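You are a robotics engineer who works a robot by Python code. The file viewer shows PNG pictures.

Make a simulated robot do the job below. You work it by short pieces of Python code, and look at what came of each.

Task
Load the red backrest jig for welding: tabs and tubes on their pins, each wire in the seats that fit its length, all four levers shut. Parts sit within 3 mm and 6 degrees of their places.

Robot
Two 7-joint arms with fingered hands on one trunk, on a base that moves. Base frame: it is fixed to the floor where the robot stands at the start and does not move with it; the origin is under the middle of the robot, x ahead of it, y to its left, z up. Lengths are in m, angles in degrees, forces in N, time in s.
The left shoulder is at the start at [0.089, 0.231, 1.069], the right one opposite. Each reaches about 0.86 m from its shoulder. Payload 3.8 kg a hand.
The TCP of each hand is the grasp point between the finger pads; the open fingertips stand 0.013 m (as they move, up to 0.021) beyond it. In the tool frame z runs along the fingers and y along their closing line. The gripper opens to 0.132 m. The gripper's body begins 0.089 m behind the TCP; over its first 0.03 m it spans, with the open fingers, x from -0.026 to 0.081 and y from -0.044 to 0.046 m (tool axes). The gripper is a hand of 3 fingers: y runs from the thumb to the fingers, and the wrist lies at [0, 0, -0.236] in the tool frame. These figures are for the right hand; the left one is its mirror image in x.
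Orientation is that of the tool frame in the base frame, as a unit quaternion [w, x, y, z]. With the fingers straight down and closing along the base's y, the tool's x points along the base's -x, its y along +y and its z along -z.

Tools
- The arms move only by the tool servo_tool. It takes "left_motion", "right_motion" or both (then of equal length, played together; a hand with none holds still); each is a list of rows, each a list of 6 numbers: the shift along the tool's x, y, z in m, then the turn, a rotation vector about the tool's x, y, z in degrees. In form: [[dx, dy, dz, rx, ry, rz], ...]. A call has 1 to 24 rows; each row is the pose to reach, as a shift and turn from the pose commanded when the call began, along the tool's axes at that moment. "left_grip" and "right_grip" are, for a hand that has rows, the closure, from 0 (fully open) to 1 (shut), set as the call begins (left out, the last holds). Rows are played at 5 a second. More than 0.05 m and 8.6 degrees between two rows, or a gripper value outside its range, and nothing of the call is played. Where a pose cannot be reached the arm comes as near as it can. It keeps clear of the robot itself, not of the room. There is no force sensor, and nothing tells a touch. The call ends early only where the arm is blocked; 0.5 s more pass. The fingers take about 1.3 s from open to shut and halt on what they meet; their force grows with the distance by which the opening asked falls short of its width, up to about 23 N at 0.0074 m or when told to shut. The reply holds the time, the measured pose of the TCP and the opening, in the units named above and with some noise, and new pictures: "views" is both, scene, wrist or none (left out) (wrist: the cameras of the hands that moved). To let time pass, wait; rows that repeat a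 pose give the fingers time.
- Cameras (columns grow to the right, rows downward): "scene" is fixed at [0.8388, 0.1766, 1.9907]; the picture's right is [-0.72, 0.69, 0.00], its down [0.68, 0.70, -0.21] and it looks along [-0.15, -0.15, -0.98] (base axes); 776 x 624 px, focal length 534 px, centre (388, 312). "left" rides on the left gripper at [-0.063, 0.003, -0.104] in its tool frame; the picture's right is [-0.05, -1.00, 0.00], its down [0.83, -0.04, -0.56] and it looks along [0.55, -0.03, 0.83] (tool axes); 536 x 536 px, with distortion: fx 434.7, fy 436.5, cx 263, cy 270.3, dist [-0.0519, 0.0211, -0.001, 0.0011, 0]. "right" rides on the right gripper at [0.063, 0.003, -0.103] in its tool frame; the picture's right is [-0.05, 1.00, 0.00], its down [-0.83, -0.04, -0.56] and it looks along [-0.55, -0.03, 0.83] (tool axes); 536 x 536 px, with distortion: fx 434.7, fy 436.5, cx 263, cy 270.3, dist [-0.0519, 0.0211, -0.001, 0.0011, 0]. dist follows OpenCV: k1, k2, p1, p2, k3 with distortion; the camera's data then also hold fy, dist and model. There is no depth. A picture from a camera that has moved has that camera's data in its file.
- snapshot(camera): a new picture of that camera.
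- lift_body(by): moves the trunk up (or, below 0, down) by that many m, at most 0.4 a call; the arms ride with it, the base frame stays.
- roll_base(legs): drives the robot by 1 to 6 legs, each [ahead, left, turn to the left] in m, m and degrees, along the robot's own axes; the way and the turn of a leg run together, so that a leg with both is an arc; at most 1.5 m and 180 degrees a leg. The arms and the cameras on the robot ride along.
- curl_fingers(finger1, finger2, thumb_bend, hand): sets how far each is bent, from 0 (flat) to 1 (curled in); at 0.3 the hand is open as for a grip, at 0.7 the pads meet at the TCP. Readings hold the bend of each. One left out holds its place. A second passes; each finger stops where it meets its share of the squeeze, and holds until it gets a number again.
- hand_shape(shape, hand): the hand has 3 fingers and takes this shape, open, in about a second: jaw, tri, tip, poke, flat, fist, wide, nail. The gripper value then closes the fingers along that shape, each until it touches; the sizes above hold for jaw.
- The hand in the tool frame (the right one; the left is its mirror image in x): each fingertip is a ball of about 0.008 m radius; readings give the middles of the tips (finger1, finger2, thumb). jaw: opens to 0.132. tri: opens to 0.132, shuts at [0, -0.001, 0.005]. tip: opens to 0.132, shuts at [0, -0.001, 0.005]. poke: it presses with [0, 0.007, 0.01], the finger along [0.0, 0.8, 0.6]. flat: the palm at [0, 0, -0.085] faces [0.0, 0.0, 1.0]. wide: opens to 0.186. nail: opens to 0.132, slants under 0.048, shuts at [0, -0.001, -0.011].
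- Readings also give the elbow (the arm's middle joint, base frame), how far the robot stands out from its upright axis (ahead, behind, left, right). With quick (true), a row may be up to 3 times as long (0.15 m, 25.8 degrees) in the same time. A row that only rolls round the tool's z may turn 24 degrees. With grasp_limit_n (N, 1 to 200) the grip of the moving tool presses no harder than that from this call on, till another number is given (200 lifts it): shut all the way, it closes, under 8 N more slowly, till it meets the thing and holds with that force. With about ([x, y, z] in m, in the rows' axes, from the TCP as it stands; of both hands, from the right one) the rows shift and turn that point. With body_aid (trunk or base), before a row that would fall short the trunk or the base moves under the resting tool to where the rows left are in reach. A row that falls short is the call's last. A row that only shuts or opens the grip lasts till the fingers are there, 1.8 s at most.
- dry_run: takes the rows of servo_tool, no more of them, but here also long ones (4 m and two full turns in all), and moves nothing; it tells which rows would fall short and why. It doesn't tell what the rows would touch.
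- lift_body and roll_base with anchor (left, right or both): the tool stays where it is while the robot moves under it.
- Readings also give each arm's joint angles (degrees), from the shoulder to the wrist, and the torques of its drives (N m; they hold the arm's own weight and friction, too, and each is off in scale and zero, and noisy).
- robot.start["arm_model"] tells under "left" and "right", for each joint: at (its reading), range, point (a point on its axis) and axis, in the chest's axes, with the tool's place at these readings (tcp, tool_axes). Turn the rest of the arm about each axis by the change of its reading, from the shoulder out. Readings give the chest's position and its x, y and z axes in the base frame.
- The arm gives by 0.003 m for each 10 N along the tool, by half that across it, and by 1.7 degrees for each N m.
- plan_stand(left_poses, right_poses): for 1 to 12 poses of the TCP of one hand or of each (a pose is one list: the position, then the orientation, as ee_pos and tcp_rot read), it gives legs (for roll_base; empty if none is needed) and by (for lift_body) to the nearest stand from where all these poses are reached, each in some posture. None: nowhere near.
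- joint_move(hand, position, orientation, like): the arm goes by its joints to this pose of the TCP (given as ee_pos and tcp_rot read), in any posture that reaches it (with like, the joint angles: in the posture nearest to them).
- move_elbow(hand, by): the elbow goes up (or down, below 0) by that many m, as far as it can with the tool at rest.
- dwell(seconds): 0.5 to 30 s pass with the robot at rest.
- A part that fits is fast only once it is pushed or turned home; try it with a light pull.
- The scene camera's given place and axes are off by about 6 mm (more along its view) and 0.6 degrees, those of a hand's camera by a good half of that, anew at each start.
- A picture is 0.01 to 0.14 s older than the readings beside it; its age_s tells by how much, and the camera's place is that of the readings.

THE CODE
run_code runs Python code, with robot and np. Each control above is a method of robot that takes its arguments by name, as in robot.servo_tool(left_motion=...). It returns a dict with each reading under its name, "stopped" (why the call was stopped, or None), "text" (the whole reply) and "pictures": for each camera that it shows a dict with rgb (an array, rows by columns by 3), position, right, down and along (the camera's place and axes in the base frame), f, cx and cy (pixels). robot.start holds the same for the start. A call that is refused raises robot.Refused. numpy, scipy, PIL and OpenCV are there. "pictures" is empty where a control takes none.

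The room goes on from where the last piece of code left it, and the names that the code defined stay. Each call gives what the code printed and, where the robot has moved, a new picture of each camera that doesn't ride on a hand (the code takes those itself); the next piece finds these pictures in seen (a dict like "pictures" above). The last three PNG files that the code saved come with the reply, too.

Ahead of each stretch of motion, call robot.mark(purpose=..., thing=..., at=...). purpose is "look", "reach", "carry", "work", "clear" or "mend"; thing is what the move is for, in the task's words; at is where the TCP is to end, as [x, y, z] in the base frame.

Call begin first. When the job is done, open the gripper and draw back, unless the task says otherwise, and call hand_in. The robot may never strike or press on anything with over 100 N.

Request:
begin()

```text
The code runs in /workdir/runs/start0.
clock: 0.0
left_ee_pos: [0.4073, 0.248, 1.1171]
left_tcp_rot: [0.0, 0.0, 1.0, 0.0]
left_opening: 0.1321
left_shape: jaw
left_bend: [0.3, 0.3, 0.3]
left_fingertips: [[-0.0124, 0.0739, 0.0052], [0.0117, 0.0739, 0.005], [-0.0006, -0.0746, 0.0039]]
left_joint angles: [159.6, -13.8, 89.8, 104.4, -124.7, -115.2, 22.5]
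left_joint torques: [7.99, 5.78, -7.01, -3.04, -0.03, 0.03, -0.07]
left_elbow: [0.2822, 0.0168, 1.2103]
right_ee_pos: [0.3571, -0.1048, 1.1006]
right_tcp_rot: [0.0, 0.001, 1.0, 0.001]
right_opening: 0.132
right_shape: jaw
right_bend: [0.3, 0.3, 0.3]
right_fingertips: [[0.0127, 0.0735, 0.0046], [-0.0116, 0.0745, 0.0046], [0.0003, -0.0751, 0.0037]]
right_joint angles: [134.9, 59.4, -49.4, 110.5, 126.5, -115.2, 5.1]
right_joint torques: [12.22, 1.9, 6.21, -3.61, 0.02, -0.02, -0.18]
right_elbow: [0.3563, -0.3661, 1.1918]
trunk travel left (down, up): [-0.35, 0.132]
robot x, y, heading: [-0.0011, 0.0039, -0.1]
stands out: [0.494, 0.28, 0.332, 0.438]
chest position: [0.0453, 0.0004, 1.0488]
chest axes: [[0.874, 0.0, -0.4859], [0.0, 1.0, 0.0], [0.4859, 0.0, 0.874]]
at 0 s; pictures: scene
```

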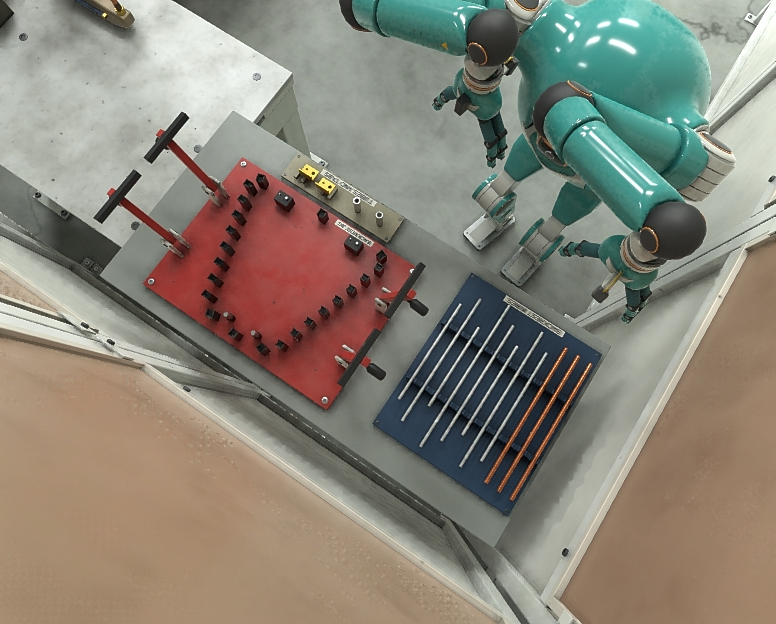

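```python
import numpy as np, cv2, json
from PIL import Image
print(robot.start.keys())
p=robot.start['pictures']['scene']
print({k:v for k,v in p.items() if k!='rgb'})
print(robot.start['text'])
print(robot.start['arm_model'])
def crop(img,x0,y0,x1,y1,s,name):
    c=img[y0:y1,x0:x1]
    c=cv2.resize(c,None,fx=s,fy=s,interpolation=cv2.INTER_CUBIC)
    Image.fromarray(c).save(name)
img=p['rgb']
crop(img,80,100,440,420,3.5,'a.png')
crop(img,360,250,620,530,4,'b.png')
crop(img,260,140,420,280,8,'c.png')
```

```text
dict_keys(['stopped', 'text', 'clock', 'left_ee_pos', 'left_tcp_rot', 'left_opening', 'left_shape', 'left_bend', 'left_fingertips', 'left_joint angles', 'left_joint torques', 'left_elbow', 'right_ee_pos', 'right_tcp_rot', 'right_opening', 'right_shape', 'right_bend', 'right_fingertips', 'right_joint angles', 'right_joint torques', 'right_elbow', 'trunk travel left (down, up)', 'robot x, y, heading', 'stands out', 'chest position', 'chest axes', 'pictures', 'arm_model'])
{'position': array([0.8388, 0.1766, 1.9907]), 'right': array([-0.7212,  0.6927,  0.    ]), 'down': array([ 0.6767,  0.7045, -0.2138]), 'along': array([-0.1481, -0.1542, -0.9769]), 'f': 534.5, 'cx': 388.0, 'cy': 312.0, 'age_s': 0.098}
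clock: 0.0
left_ee_pos: [0.4073, 0.248, 1.1171]
left_tcp_rot: [0.0, 0.0, 1.0, 0.0]
left_opening: 0.1321
left_shape: jaw
left_bend: [0.3, 0.3, 0.3]
left_fingertips: [[-0.0124, 0.0739, 0.0052], [0.0117, 0.0739, 0.005], [-0.0006, -0.0746, 0.0039]]
left_joint angles: [159.6, -13.8, 89.8, 104.4, -124.7, -115.2, 22.5]
left_joint torques: [7.99, 5.78, -7.01, -3.04, -0.03, 0.03, -0.07]
left_elbow: [0.2822, 0.0168, 1.2103]
right_ee_pos: [0.3571, -0.1048, 1.1006]
right_tcp_rot: [0.0, 0.001, 1.0, 0.001]
right_opening: 0.132
right_shape: jaw
right_bend: [0.3, 0.3, 0.3]
right_fingertips: [[0.0127, 0.0735, 0.0046], [-0.0116, 0.0745, 0.0046], [0.0003, -0.0751, 0.0037]]
right_joint angles: [134.9, 59.4, -49.4, 110.5, 126.5, -115.2, 5.1]
right_joint torques: [12.22, 1.9, 6.21, -3.61, 0.02, -0.02, -0.18]
right_elbow: [0.3563, -0.3661, 1.1918]
trunk travel left (down, up): [-0.35, 0.132]
robot x, y, heading: [-0.0011, 0.0039, -0.1]
stands out: [0.494, 0.28, 0.332, 0.438]
chest position: [0.0453, 0.0004, 1.0488]
chest axes: [[0.874, 0.0, -0.4859], [0.0, 1.0, 0.0], [0.4859, 0.0, 0.874]]
{'left': {'at': [159.61, -13.79, 89.79, 104.39, -124.66, -115.17, 22.49], 'range': [[-66.0, 170.0], [-23.0, 147.0], [-147.0, 147.0], [2.0, 144.0], [-164.0, 164.0], [-115.0, 115.0], [-172.0, 172.0]], 'point': [[0.02, 0.1739, 0.0], [0.0271, 0.2312, 0.0378], [0.056, 0.1607, 0.0973], [0.1286, 0.0161, 0.2574], [0.1476, 0.0798, 0.3317], [0.1671, 0.249, 0.441], [0.1938, 0.249, 0.3929]], 'axis': [[0.0, -0.9553, -0.2955], [-0.9373, -0.103, 0.3329], [-0.2988, 0.7292, -0.6156], [-0.938, -0.1055, 0.3303], [-0.0962, -0.8361, -0.5401], [0.8074, -0.3828, 0.4489], [-0.486, 0.0, 0.874]], 'slides': [False, False, False, False, False, False, False], 'tcp': [0.282, 0.249, 0.2344], 'tool_axes': [[-0.874, 0.0003, -0.486], [0.0002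, 1.0, 0.0002], [0.486, 0.0, -0.874]]}, 'right': {'at': [134.94, 59.41, -49.41, 110.51, 126.55, -115.17, 5.06], 'range': [[-66.0, 170.0], [-23.0, 147.0], [-147.0, 147.0], [2.0, 144.0], [-164.0, 164.0], [-115.0, 115.0], [-172.0, 172.0]], 'point': [[0.02, -0.1739, 0.0], [0.0344, -0.2326, 0.0332], [0.0851, -0.2798, 0.1008], [0.2005, -0.3667, 0.2767], [0.1878, -0.2863, 0.3343], [0.132, -0.1039, 0.4019], [0.1588, -0.1039, 0.3539]], 'axis': [[0.0, -0.9553, 0.2955], [0.7063, -0.2092, -0.6763], [0.5242, -0.4875, 0.6983], [-0.8459, -0.3926, 0.3609], [-0.2757, 0.9012, 0.3344], [0.8705, 0.0865, 0.4845], [0.4862, 0.0011, -0.8738]], 'slides': [False, False, False, False, False, False, False], 'tcp': [0.2469, -0.1037, 0.1954], 'tool_axes': [[-0.8738, 0.0018, -0.4862], [0.001, 1.0, 0.0018], [0.4862, 0.0011, -0.8738]]}}
at 0 s; pictures: a.png, b.png, c.png
```

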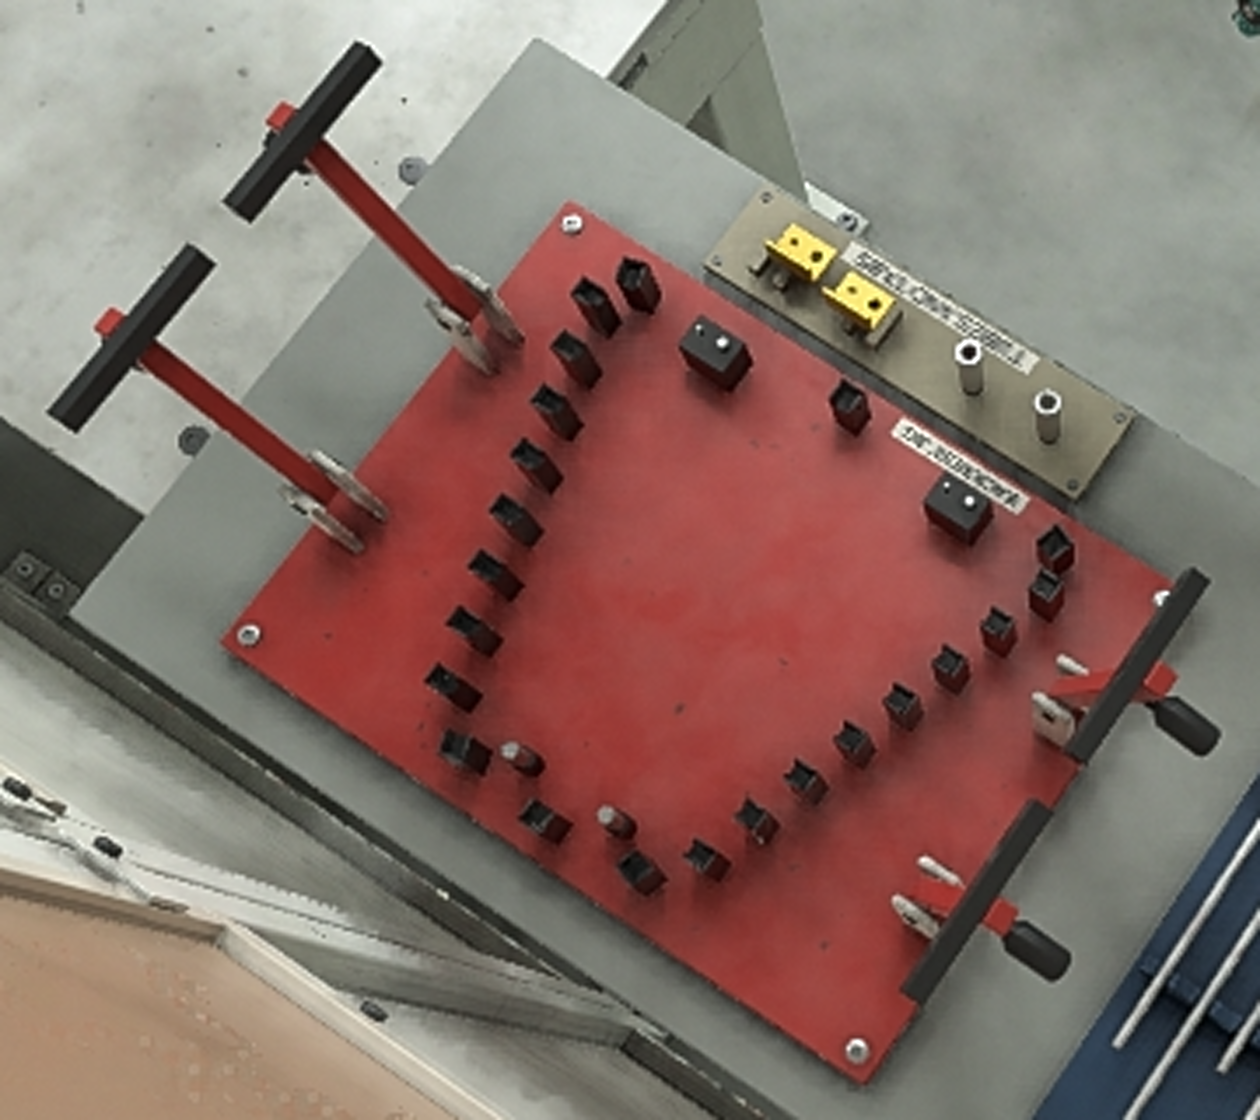

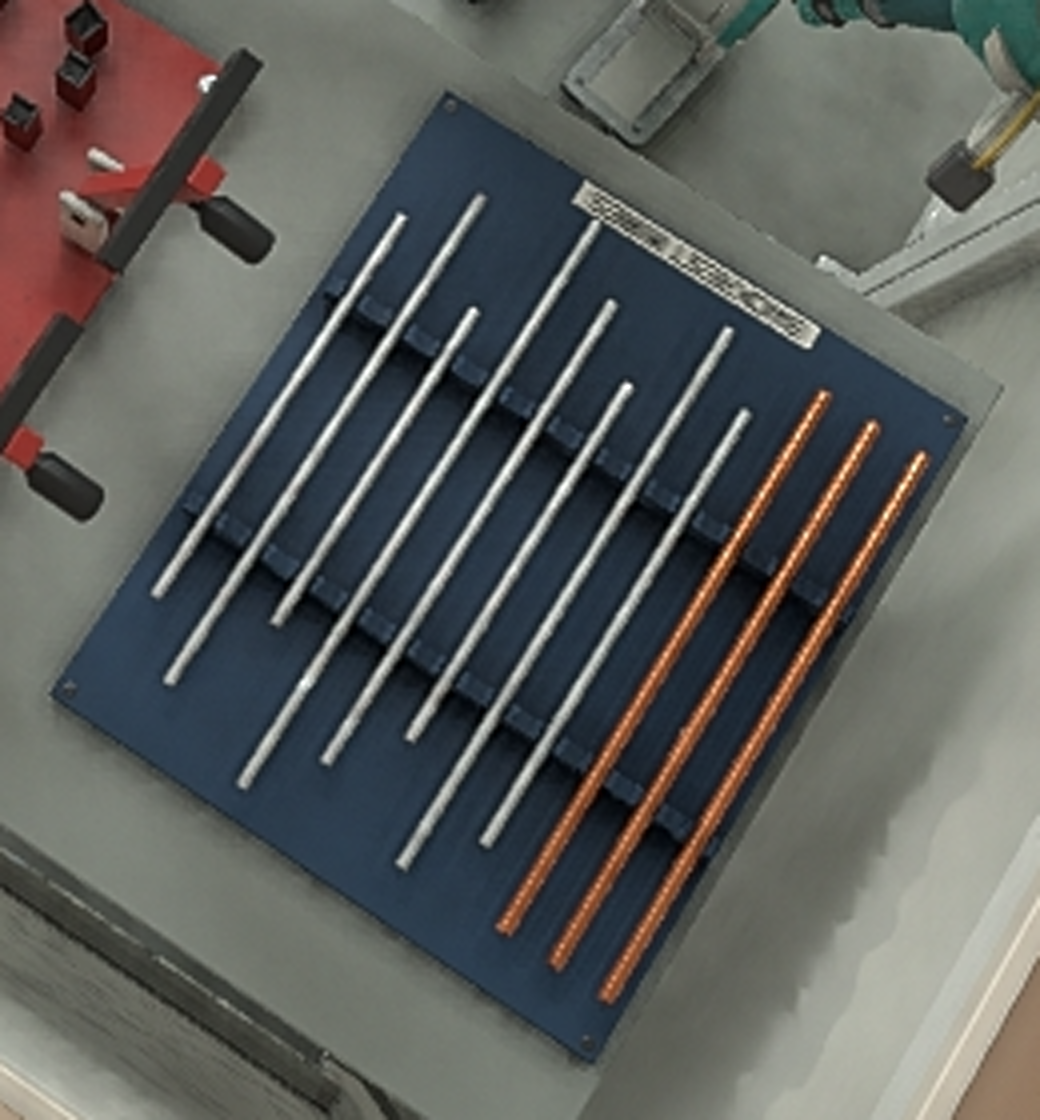

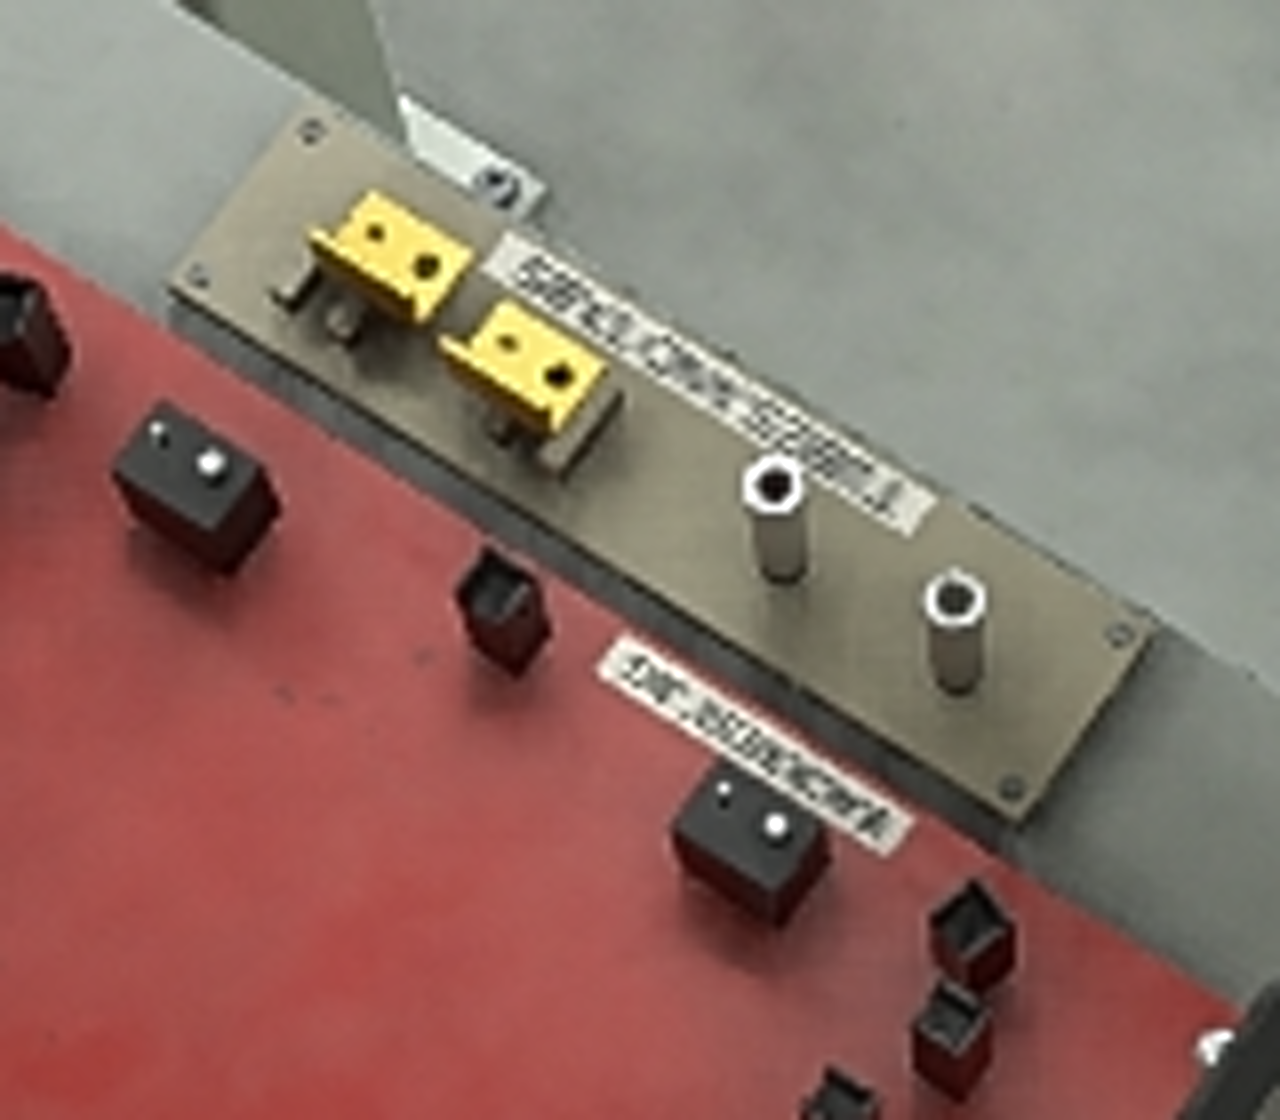

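```python
def snap(cam):
    r=robot.snapshot(camera=cam)
    return r['pictures'][cam]
L0=snap('left');R0=snap('right')
print({k:v for k,v in L0.items() if k!='rgb'})
print({k:v for k,v in R0.items() if k!='rgb'})
Image.fromarray(np.hstack([L0['rgb'],R0['rgb']])).save('a.png')
ims=[snap('scene') for i in range(12)]
S0=dict(ims[0]); S0['avg']=np.mean([i['rgb'].astype(float) for i in ims],0)
print([ (i['position'],i['along']) for i in ims[:3]])
print(np.std([i['rgb'].astype(float) for i in ims],0).mean())
av=np.clip(S0['avg'],0,255)
def gam(a,g=0.6): return (255*(np.clip(a,0,255)/255.)**g).astype(np.uint8)
crop(gam(av),130,140,300,370,6,'b.png')
crop(gam(av),250,200,440,420,6,'c.png')
```

```text
{'position': array([0.4686, 0.252 , 1.2215]), 'right': array([ 5.200e-02, -9.987e-01,  9.000e-04]), 'down': array([-0.8306, -0.0428,  0.5553]), 'along': array([-0.5545, -0.0297, -0.8317]), 'f': 434.7, 'cx': 263.0, 'cy': 270.3, 'fy': 436.5, 'dist': array([-0.0519,  0.0211, -0.001 ,  0.0011,  0.    ]), 'model': 'radial', 'age_s': 0.057}
{'position': array([ 0.293 , -0.1001,  1.2052]), 'right': array([5.440e-02, 9.986e-01, 9.000e-04]), 'down': array([ 0.8301, -0.0458,  0.5558]), 'along': array([ 0.555 , -0.0295, -0.8313]), 'f': 434.7, 'cx': 263.0, 'cy': 270.3, 'fy': 436.5, 'dist': array([-0.0519,  0.0211, -0.001 ,  0.0011,  0.    ]), 'model': 'radial', 'age_s': 0.028}
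[(array([0.8388, 0.1766, 1.9907]), array([-0.1481, -0.1542, -0.9769])), (array([0.8388, 0.1766, 1.9907]), array([-0.1481, -0.1542, -0.9769])), (array([0.8388, 0.1766, 1.9907]), array([-0.1481, -0.1542, -0.9769]))]
0.7205782197360768
at 0 s; pictures: a.png, b.png, c.png
```

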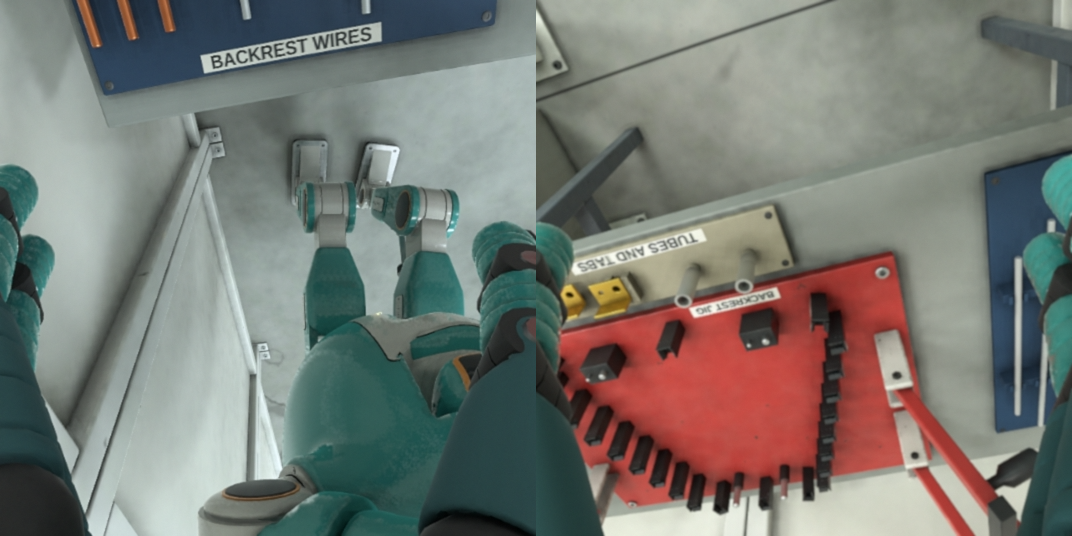

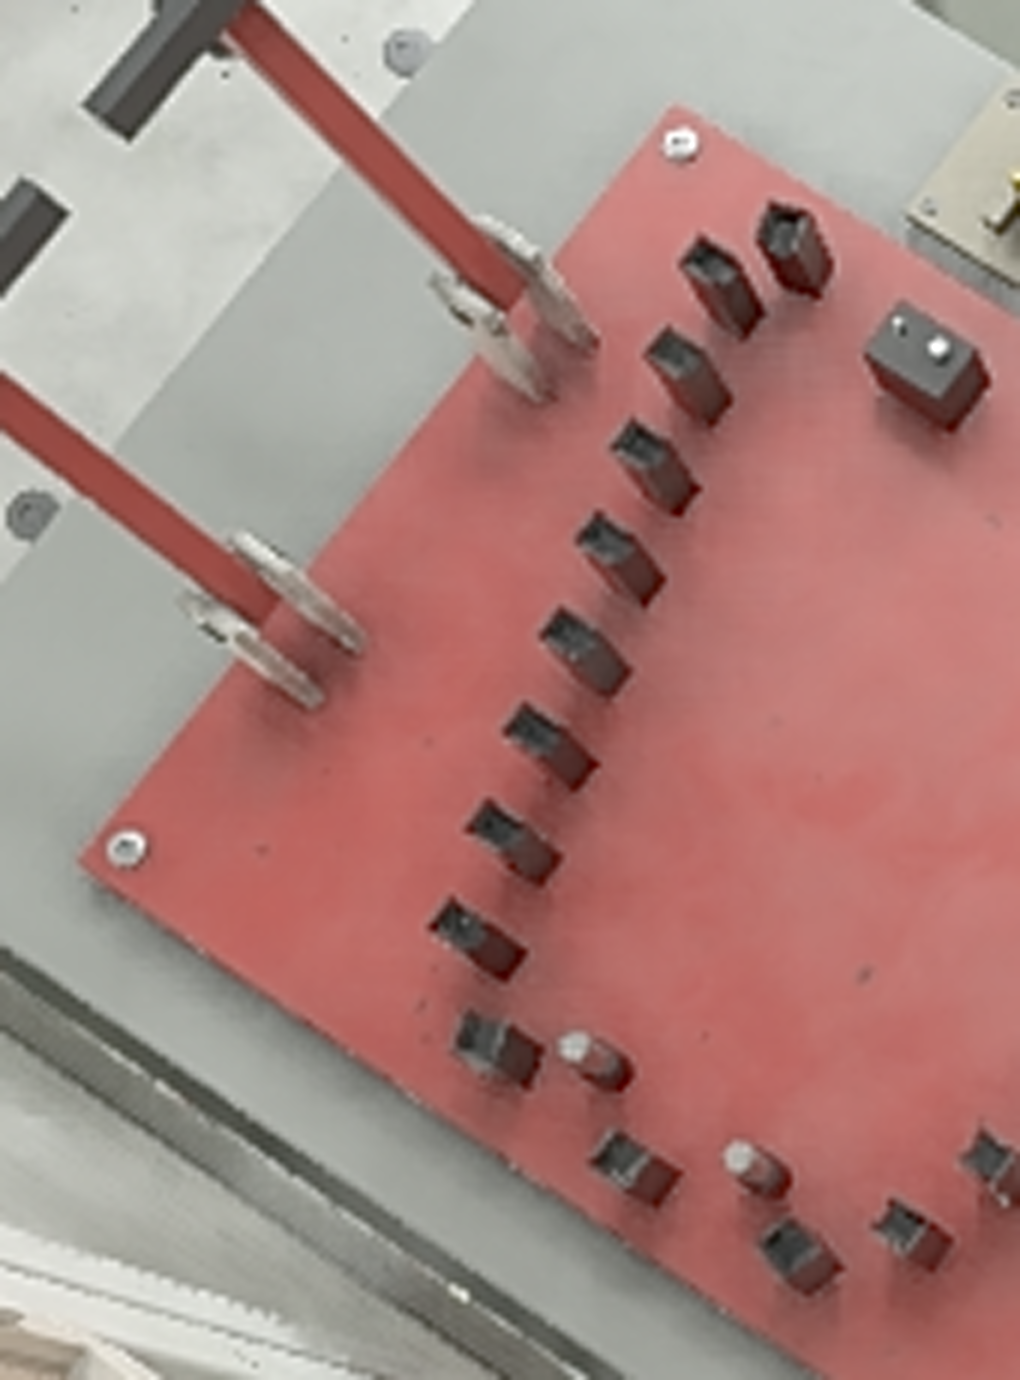

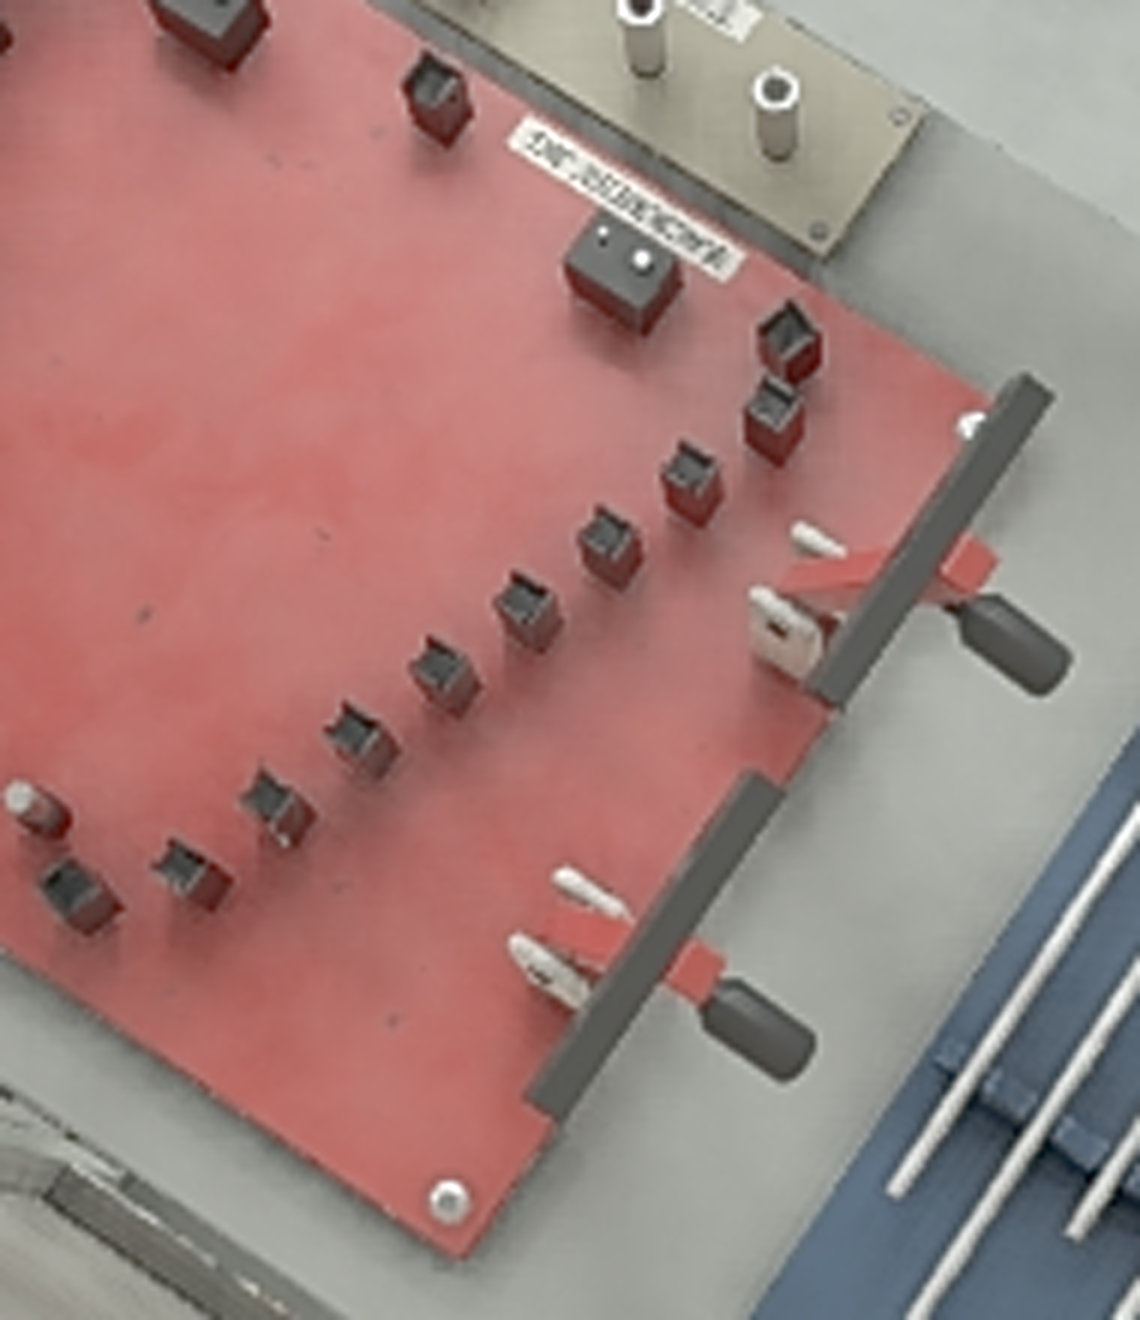

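```python
def avgsnap(cam,n=6):
    ims=[snap(cam) for i in range(n)]
    d=dict(ims[0]); d['avg']=np.mean([i['rgb'].astype(float) for i in ims],0)
    for k in ['position','right','down','along']:
        d[k]=np.mean([i[k] for i in ims],0)
    return d
R0=avgsnap('right');L0=avgsnap('left')
def camR(c):
    M=np.array([c['right'],c['down'],c['along']],float)
    u,s,vt=np.linalg.svd(M); return u@vt
def KD(c):
    K=np.array([[c['f'],0,c['cx']],[0,c.get('fy',c['f']),c['cy']],[0,0,1.]])
    return K,np.array(c.get('dist',np.zeros(5)),float)
def proj(c,P):
    P=np.atleast_2d(np.array(P,float)); K,D=KD(c)
    Q=(P-c['position'])@camR(c).T
    uv,_=cv2.projectPoints(Q,np.zeros(3),np.zeros(3),K,D)
    return uv.reshape(-1,2)
def ray(c,uv):
    K,D=KD(c)
    n=cv2.undistortPoints(np.array(uv,float).reshape(-1,1,2),K,D).reshape(-1,2)
    d=np.c_[n,np.ones(len(n))]@camR(c)
    return d/np.linalg.norm(d,axis=1,keepdims=True)
def onz(c,uv,z):
    d=ray(c,uv); t=(z-c['position'][2])/d[:,2]
    return np.squeeze(c['position']+d*t[:,None])
def tri(obs):
    A=np.zeros((3,3));b=np.zeros(3)
    for c,uv in obs:
        d=ray(c,uv)[0];M=np.eye(3)-np.outer(d,d);A+=M;b+=M@c['position']
    P=np.linalg.solve(A,b)
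    return P,[np.round(proj(c,P)[0]-np.array(uv),1) for c,uv in obs]
def view(c,x0,y0,x1,y1,s,name,g=0.7,pts=None,step=20):
    img=gam(c['avg'] if 'avg' in c else c['rgb'].astype(float),g)
    x0,y0,x1,y1=[int(v) for v in (x0,y0,x1,y1)]
    M=np.array([[s,0,-x0*s],[0,s,-y0*s]],float)   # pixel centre (x0,y0) -> (0,0)
    o=cv2.warpAffine(img,M,(int((x1-x0)*s),int((y1-y0)*s)),flags=cv2.INTER_CUBIC)
    if step:
      for x in range((x0//step+1)*step,x1,step):
        cv2.line(o,(int((x-x0)*s),0),(int((x-x0)*s),8),(255,255,0),1);cv2.putText(o,str(x),(int((x-x0)*s)-12,20),0,0.4,(255,255,0),1)
      for y in range((y0//step+1)*step,y1,step):
        cv2.line(o,(0,int((y-y0)*s)),(8,int((y-y0)*s)),(255,255,0),1);cv2.putText(o,str(y),(10,int((y-y0)*s)+4),0,0.4,(255,255,0),1)
    if pts is not None:
        for u,v in np.atleast_2d(pts):
            cv2.drawMarker(o,(int(round((u-x0)*s)),int(round((v-y0)*s))),(0,255,0),cv2.MARKER_CROSS,9,1)
    if name: Image.fromarray(o).save(name)
    return o
view(R0,0,180,270,536,4,'a.png')
view(R0,240,140,536,536,3.5,'b.png')
view(L0,50,0,536,140,3,'c.png')
```

```text
at 0 s; pictures: a.png, b.png, c.png
```

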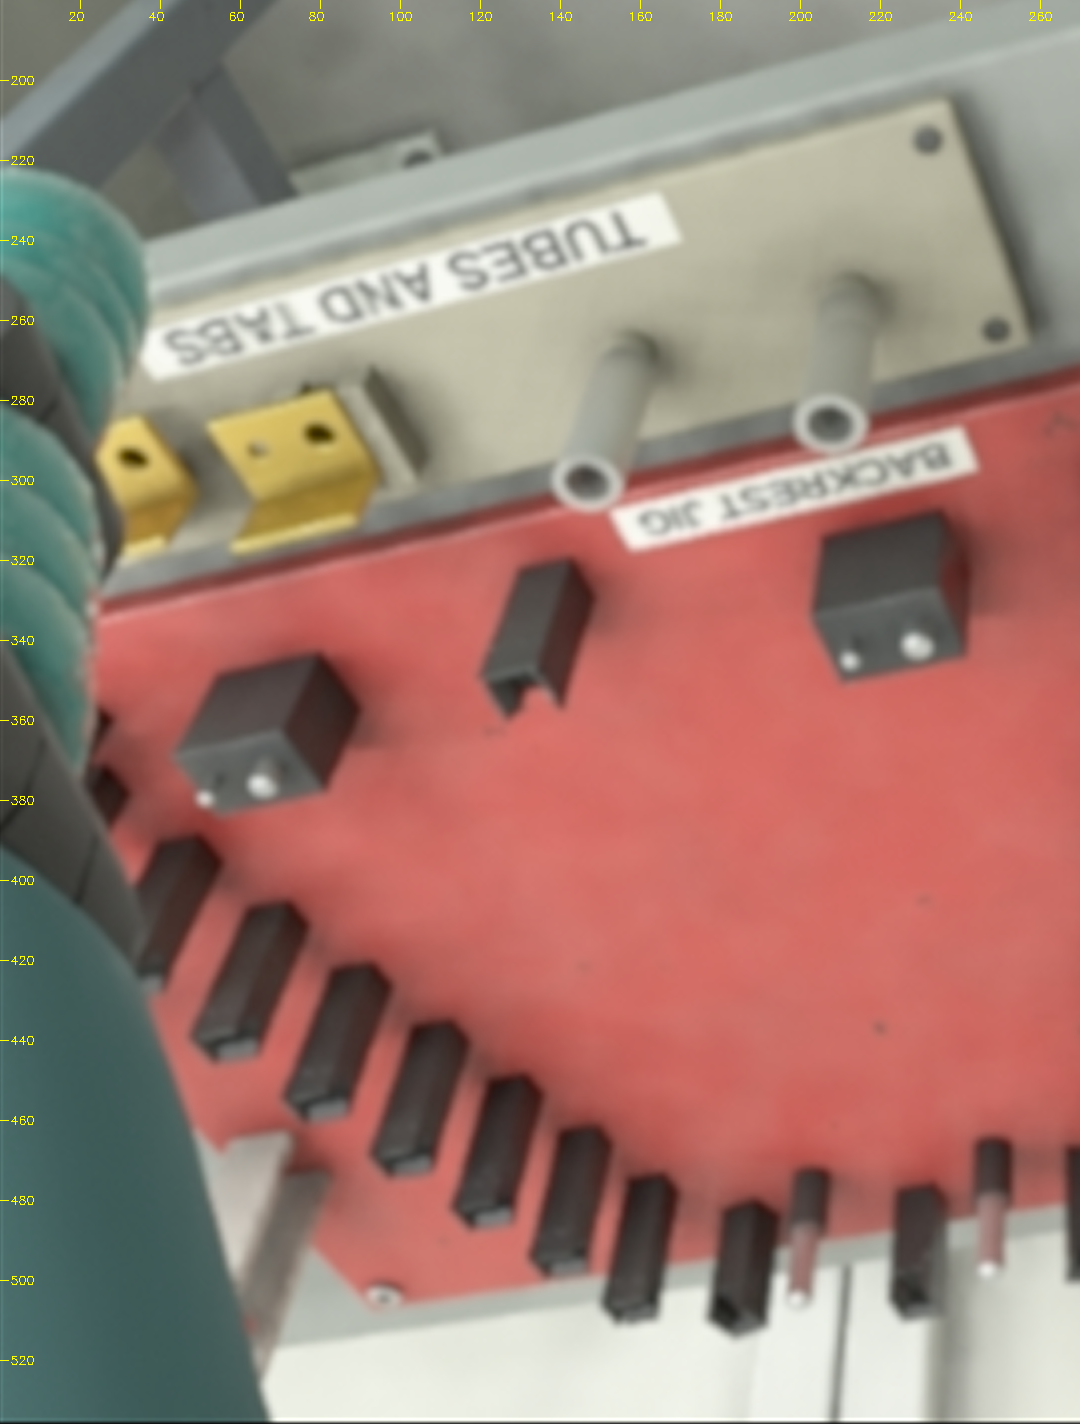

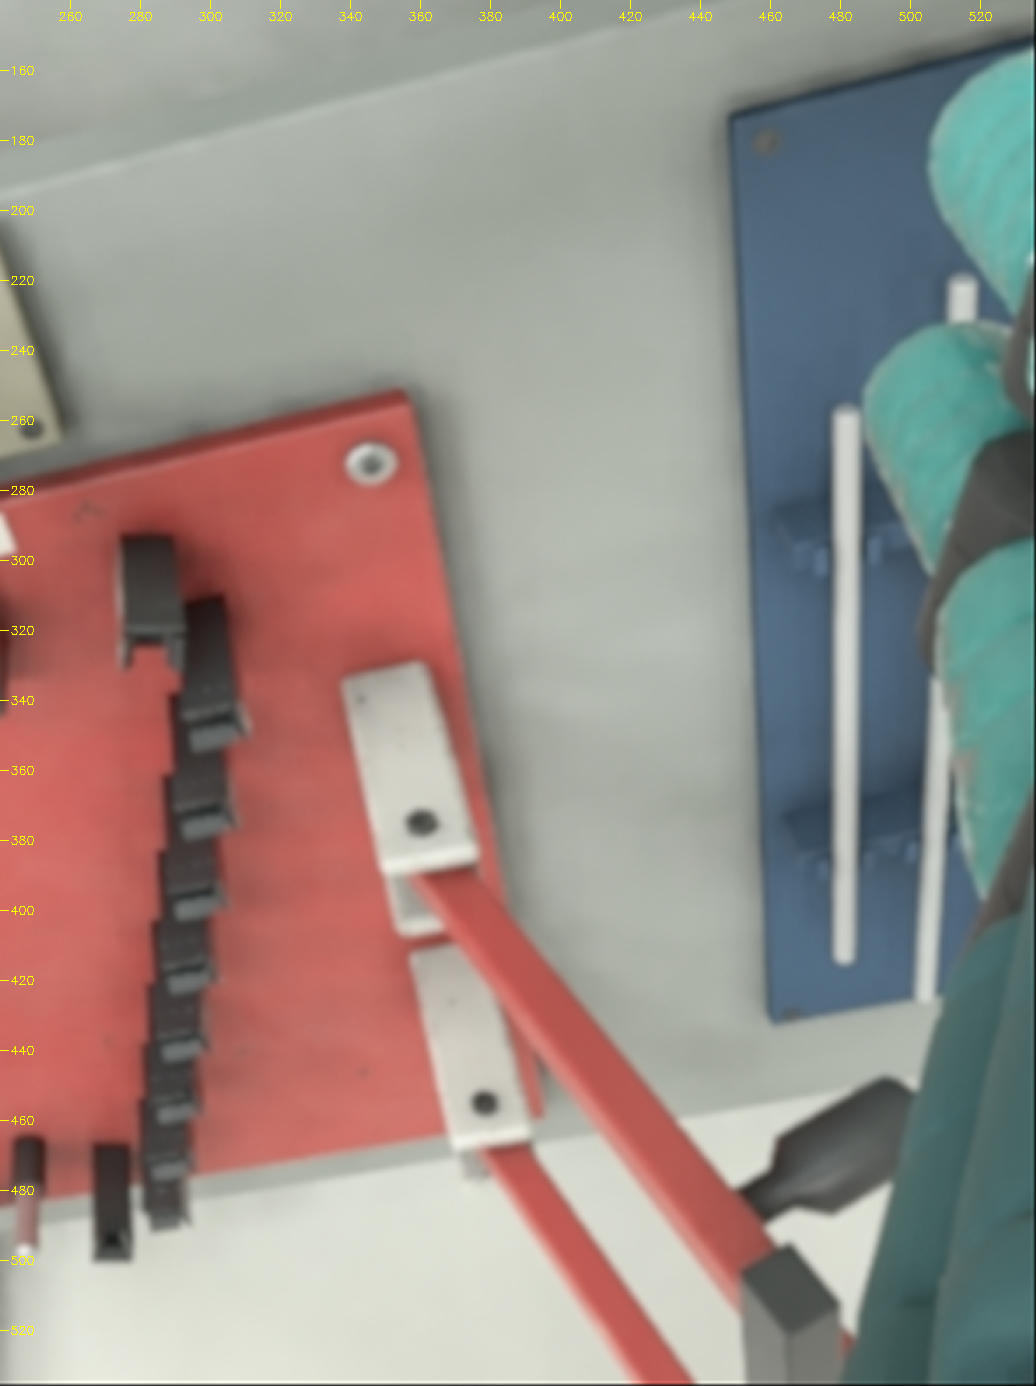

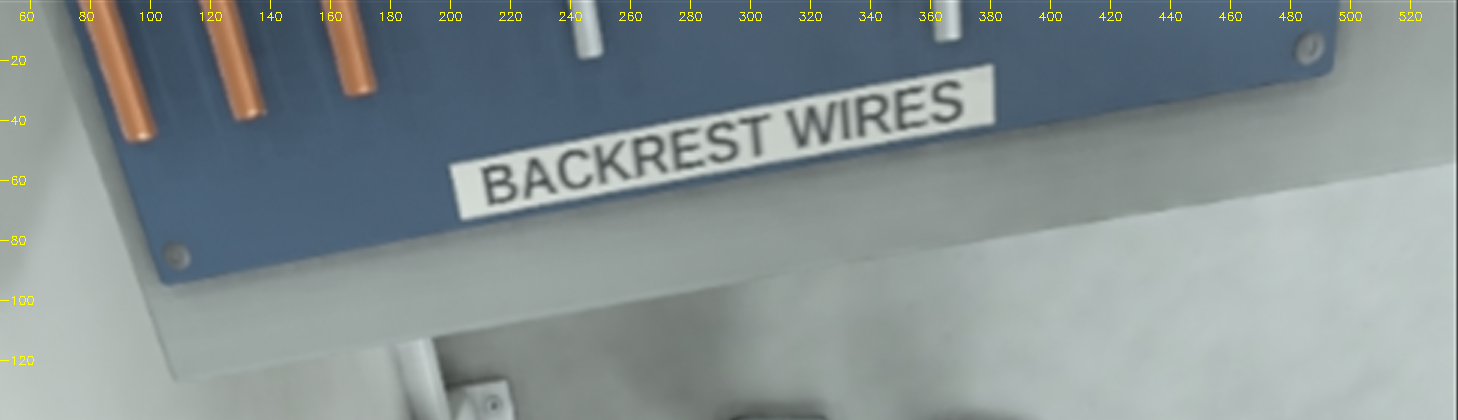

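```python
view(S0,225,145,425,285,6,'a.png')
view(S0,135,180,295,380,6,'b.png')
view(S0,280,245,440,420,6,'c.png')
```

```text
at 0 s; pictures: a.png, b.png, c.png
```

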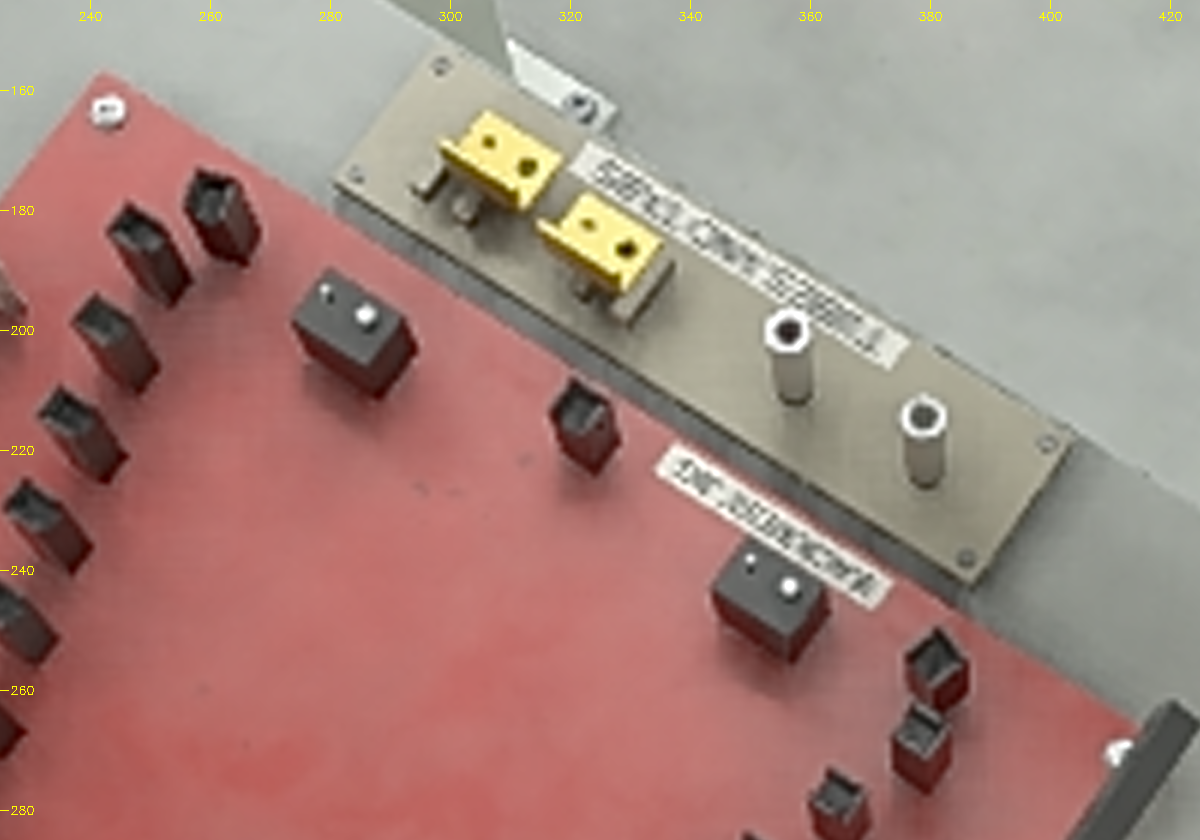

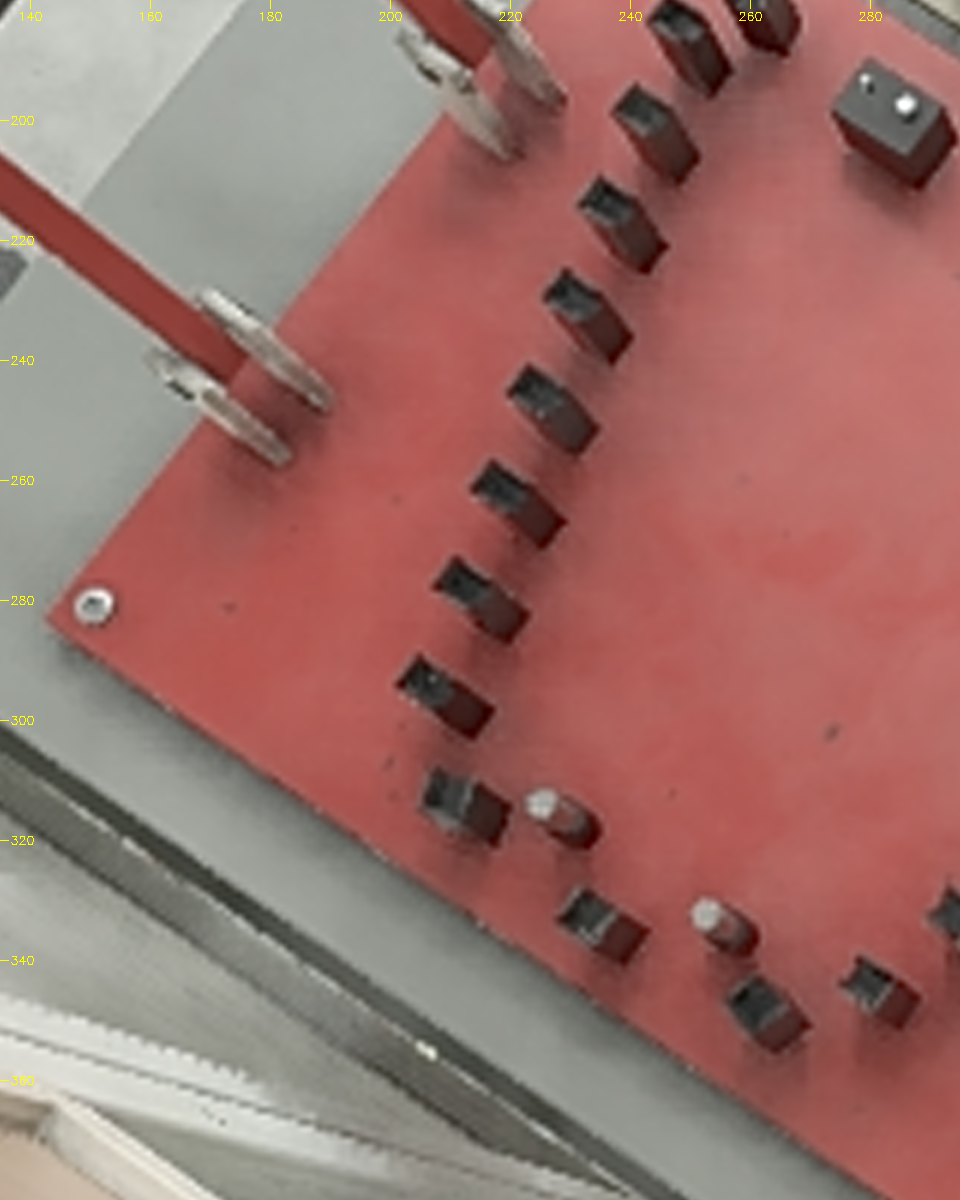

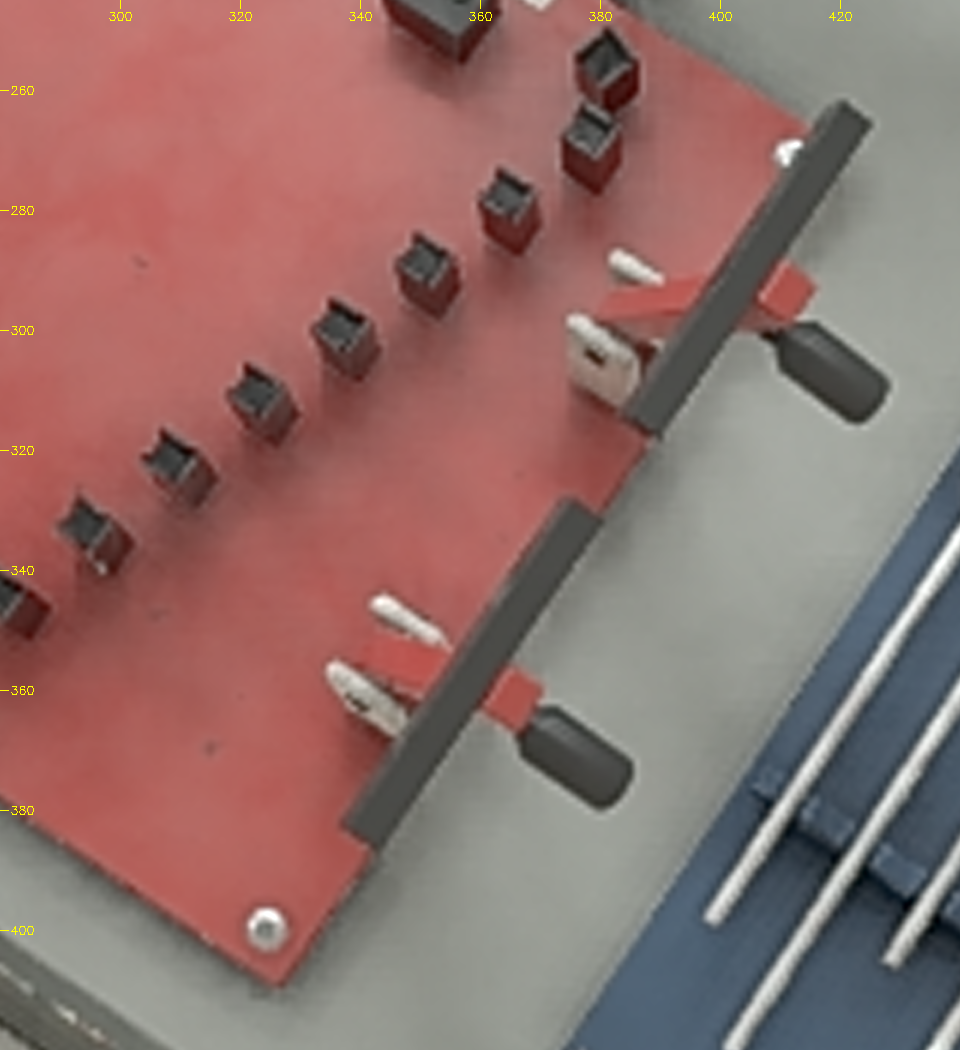

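```python
view(S0,365,265,610,525,5,'a.png')
view(S0,85,100,245,270,6,'b.png')
```

```text
at 0 s; pictures: a.png, b.png
```

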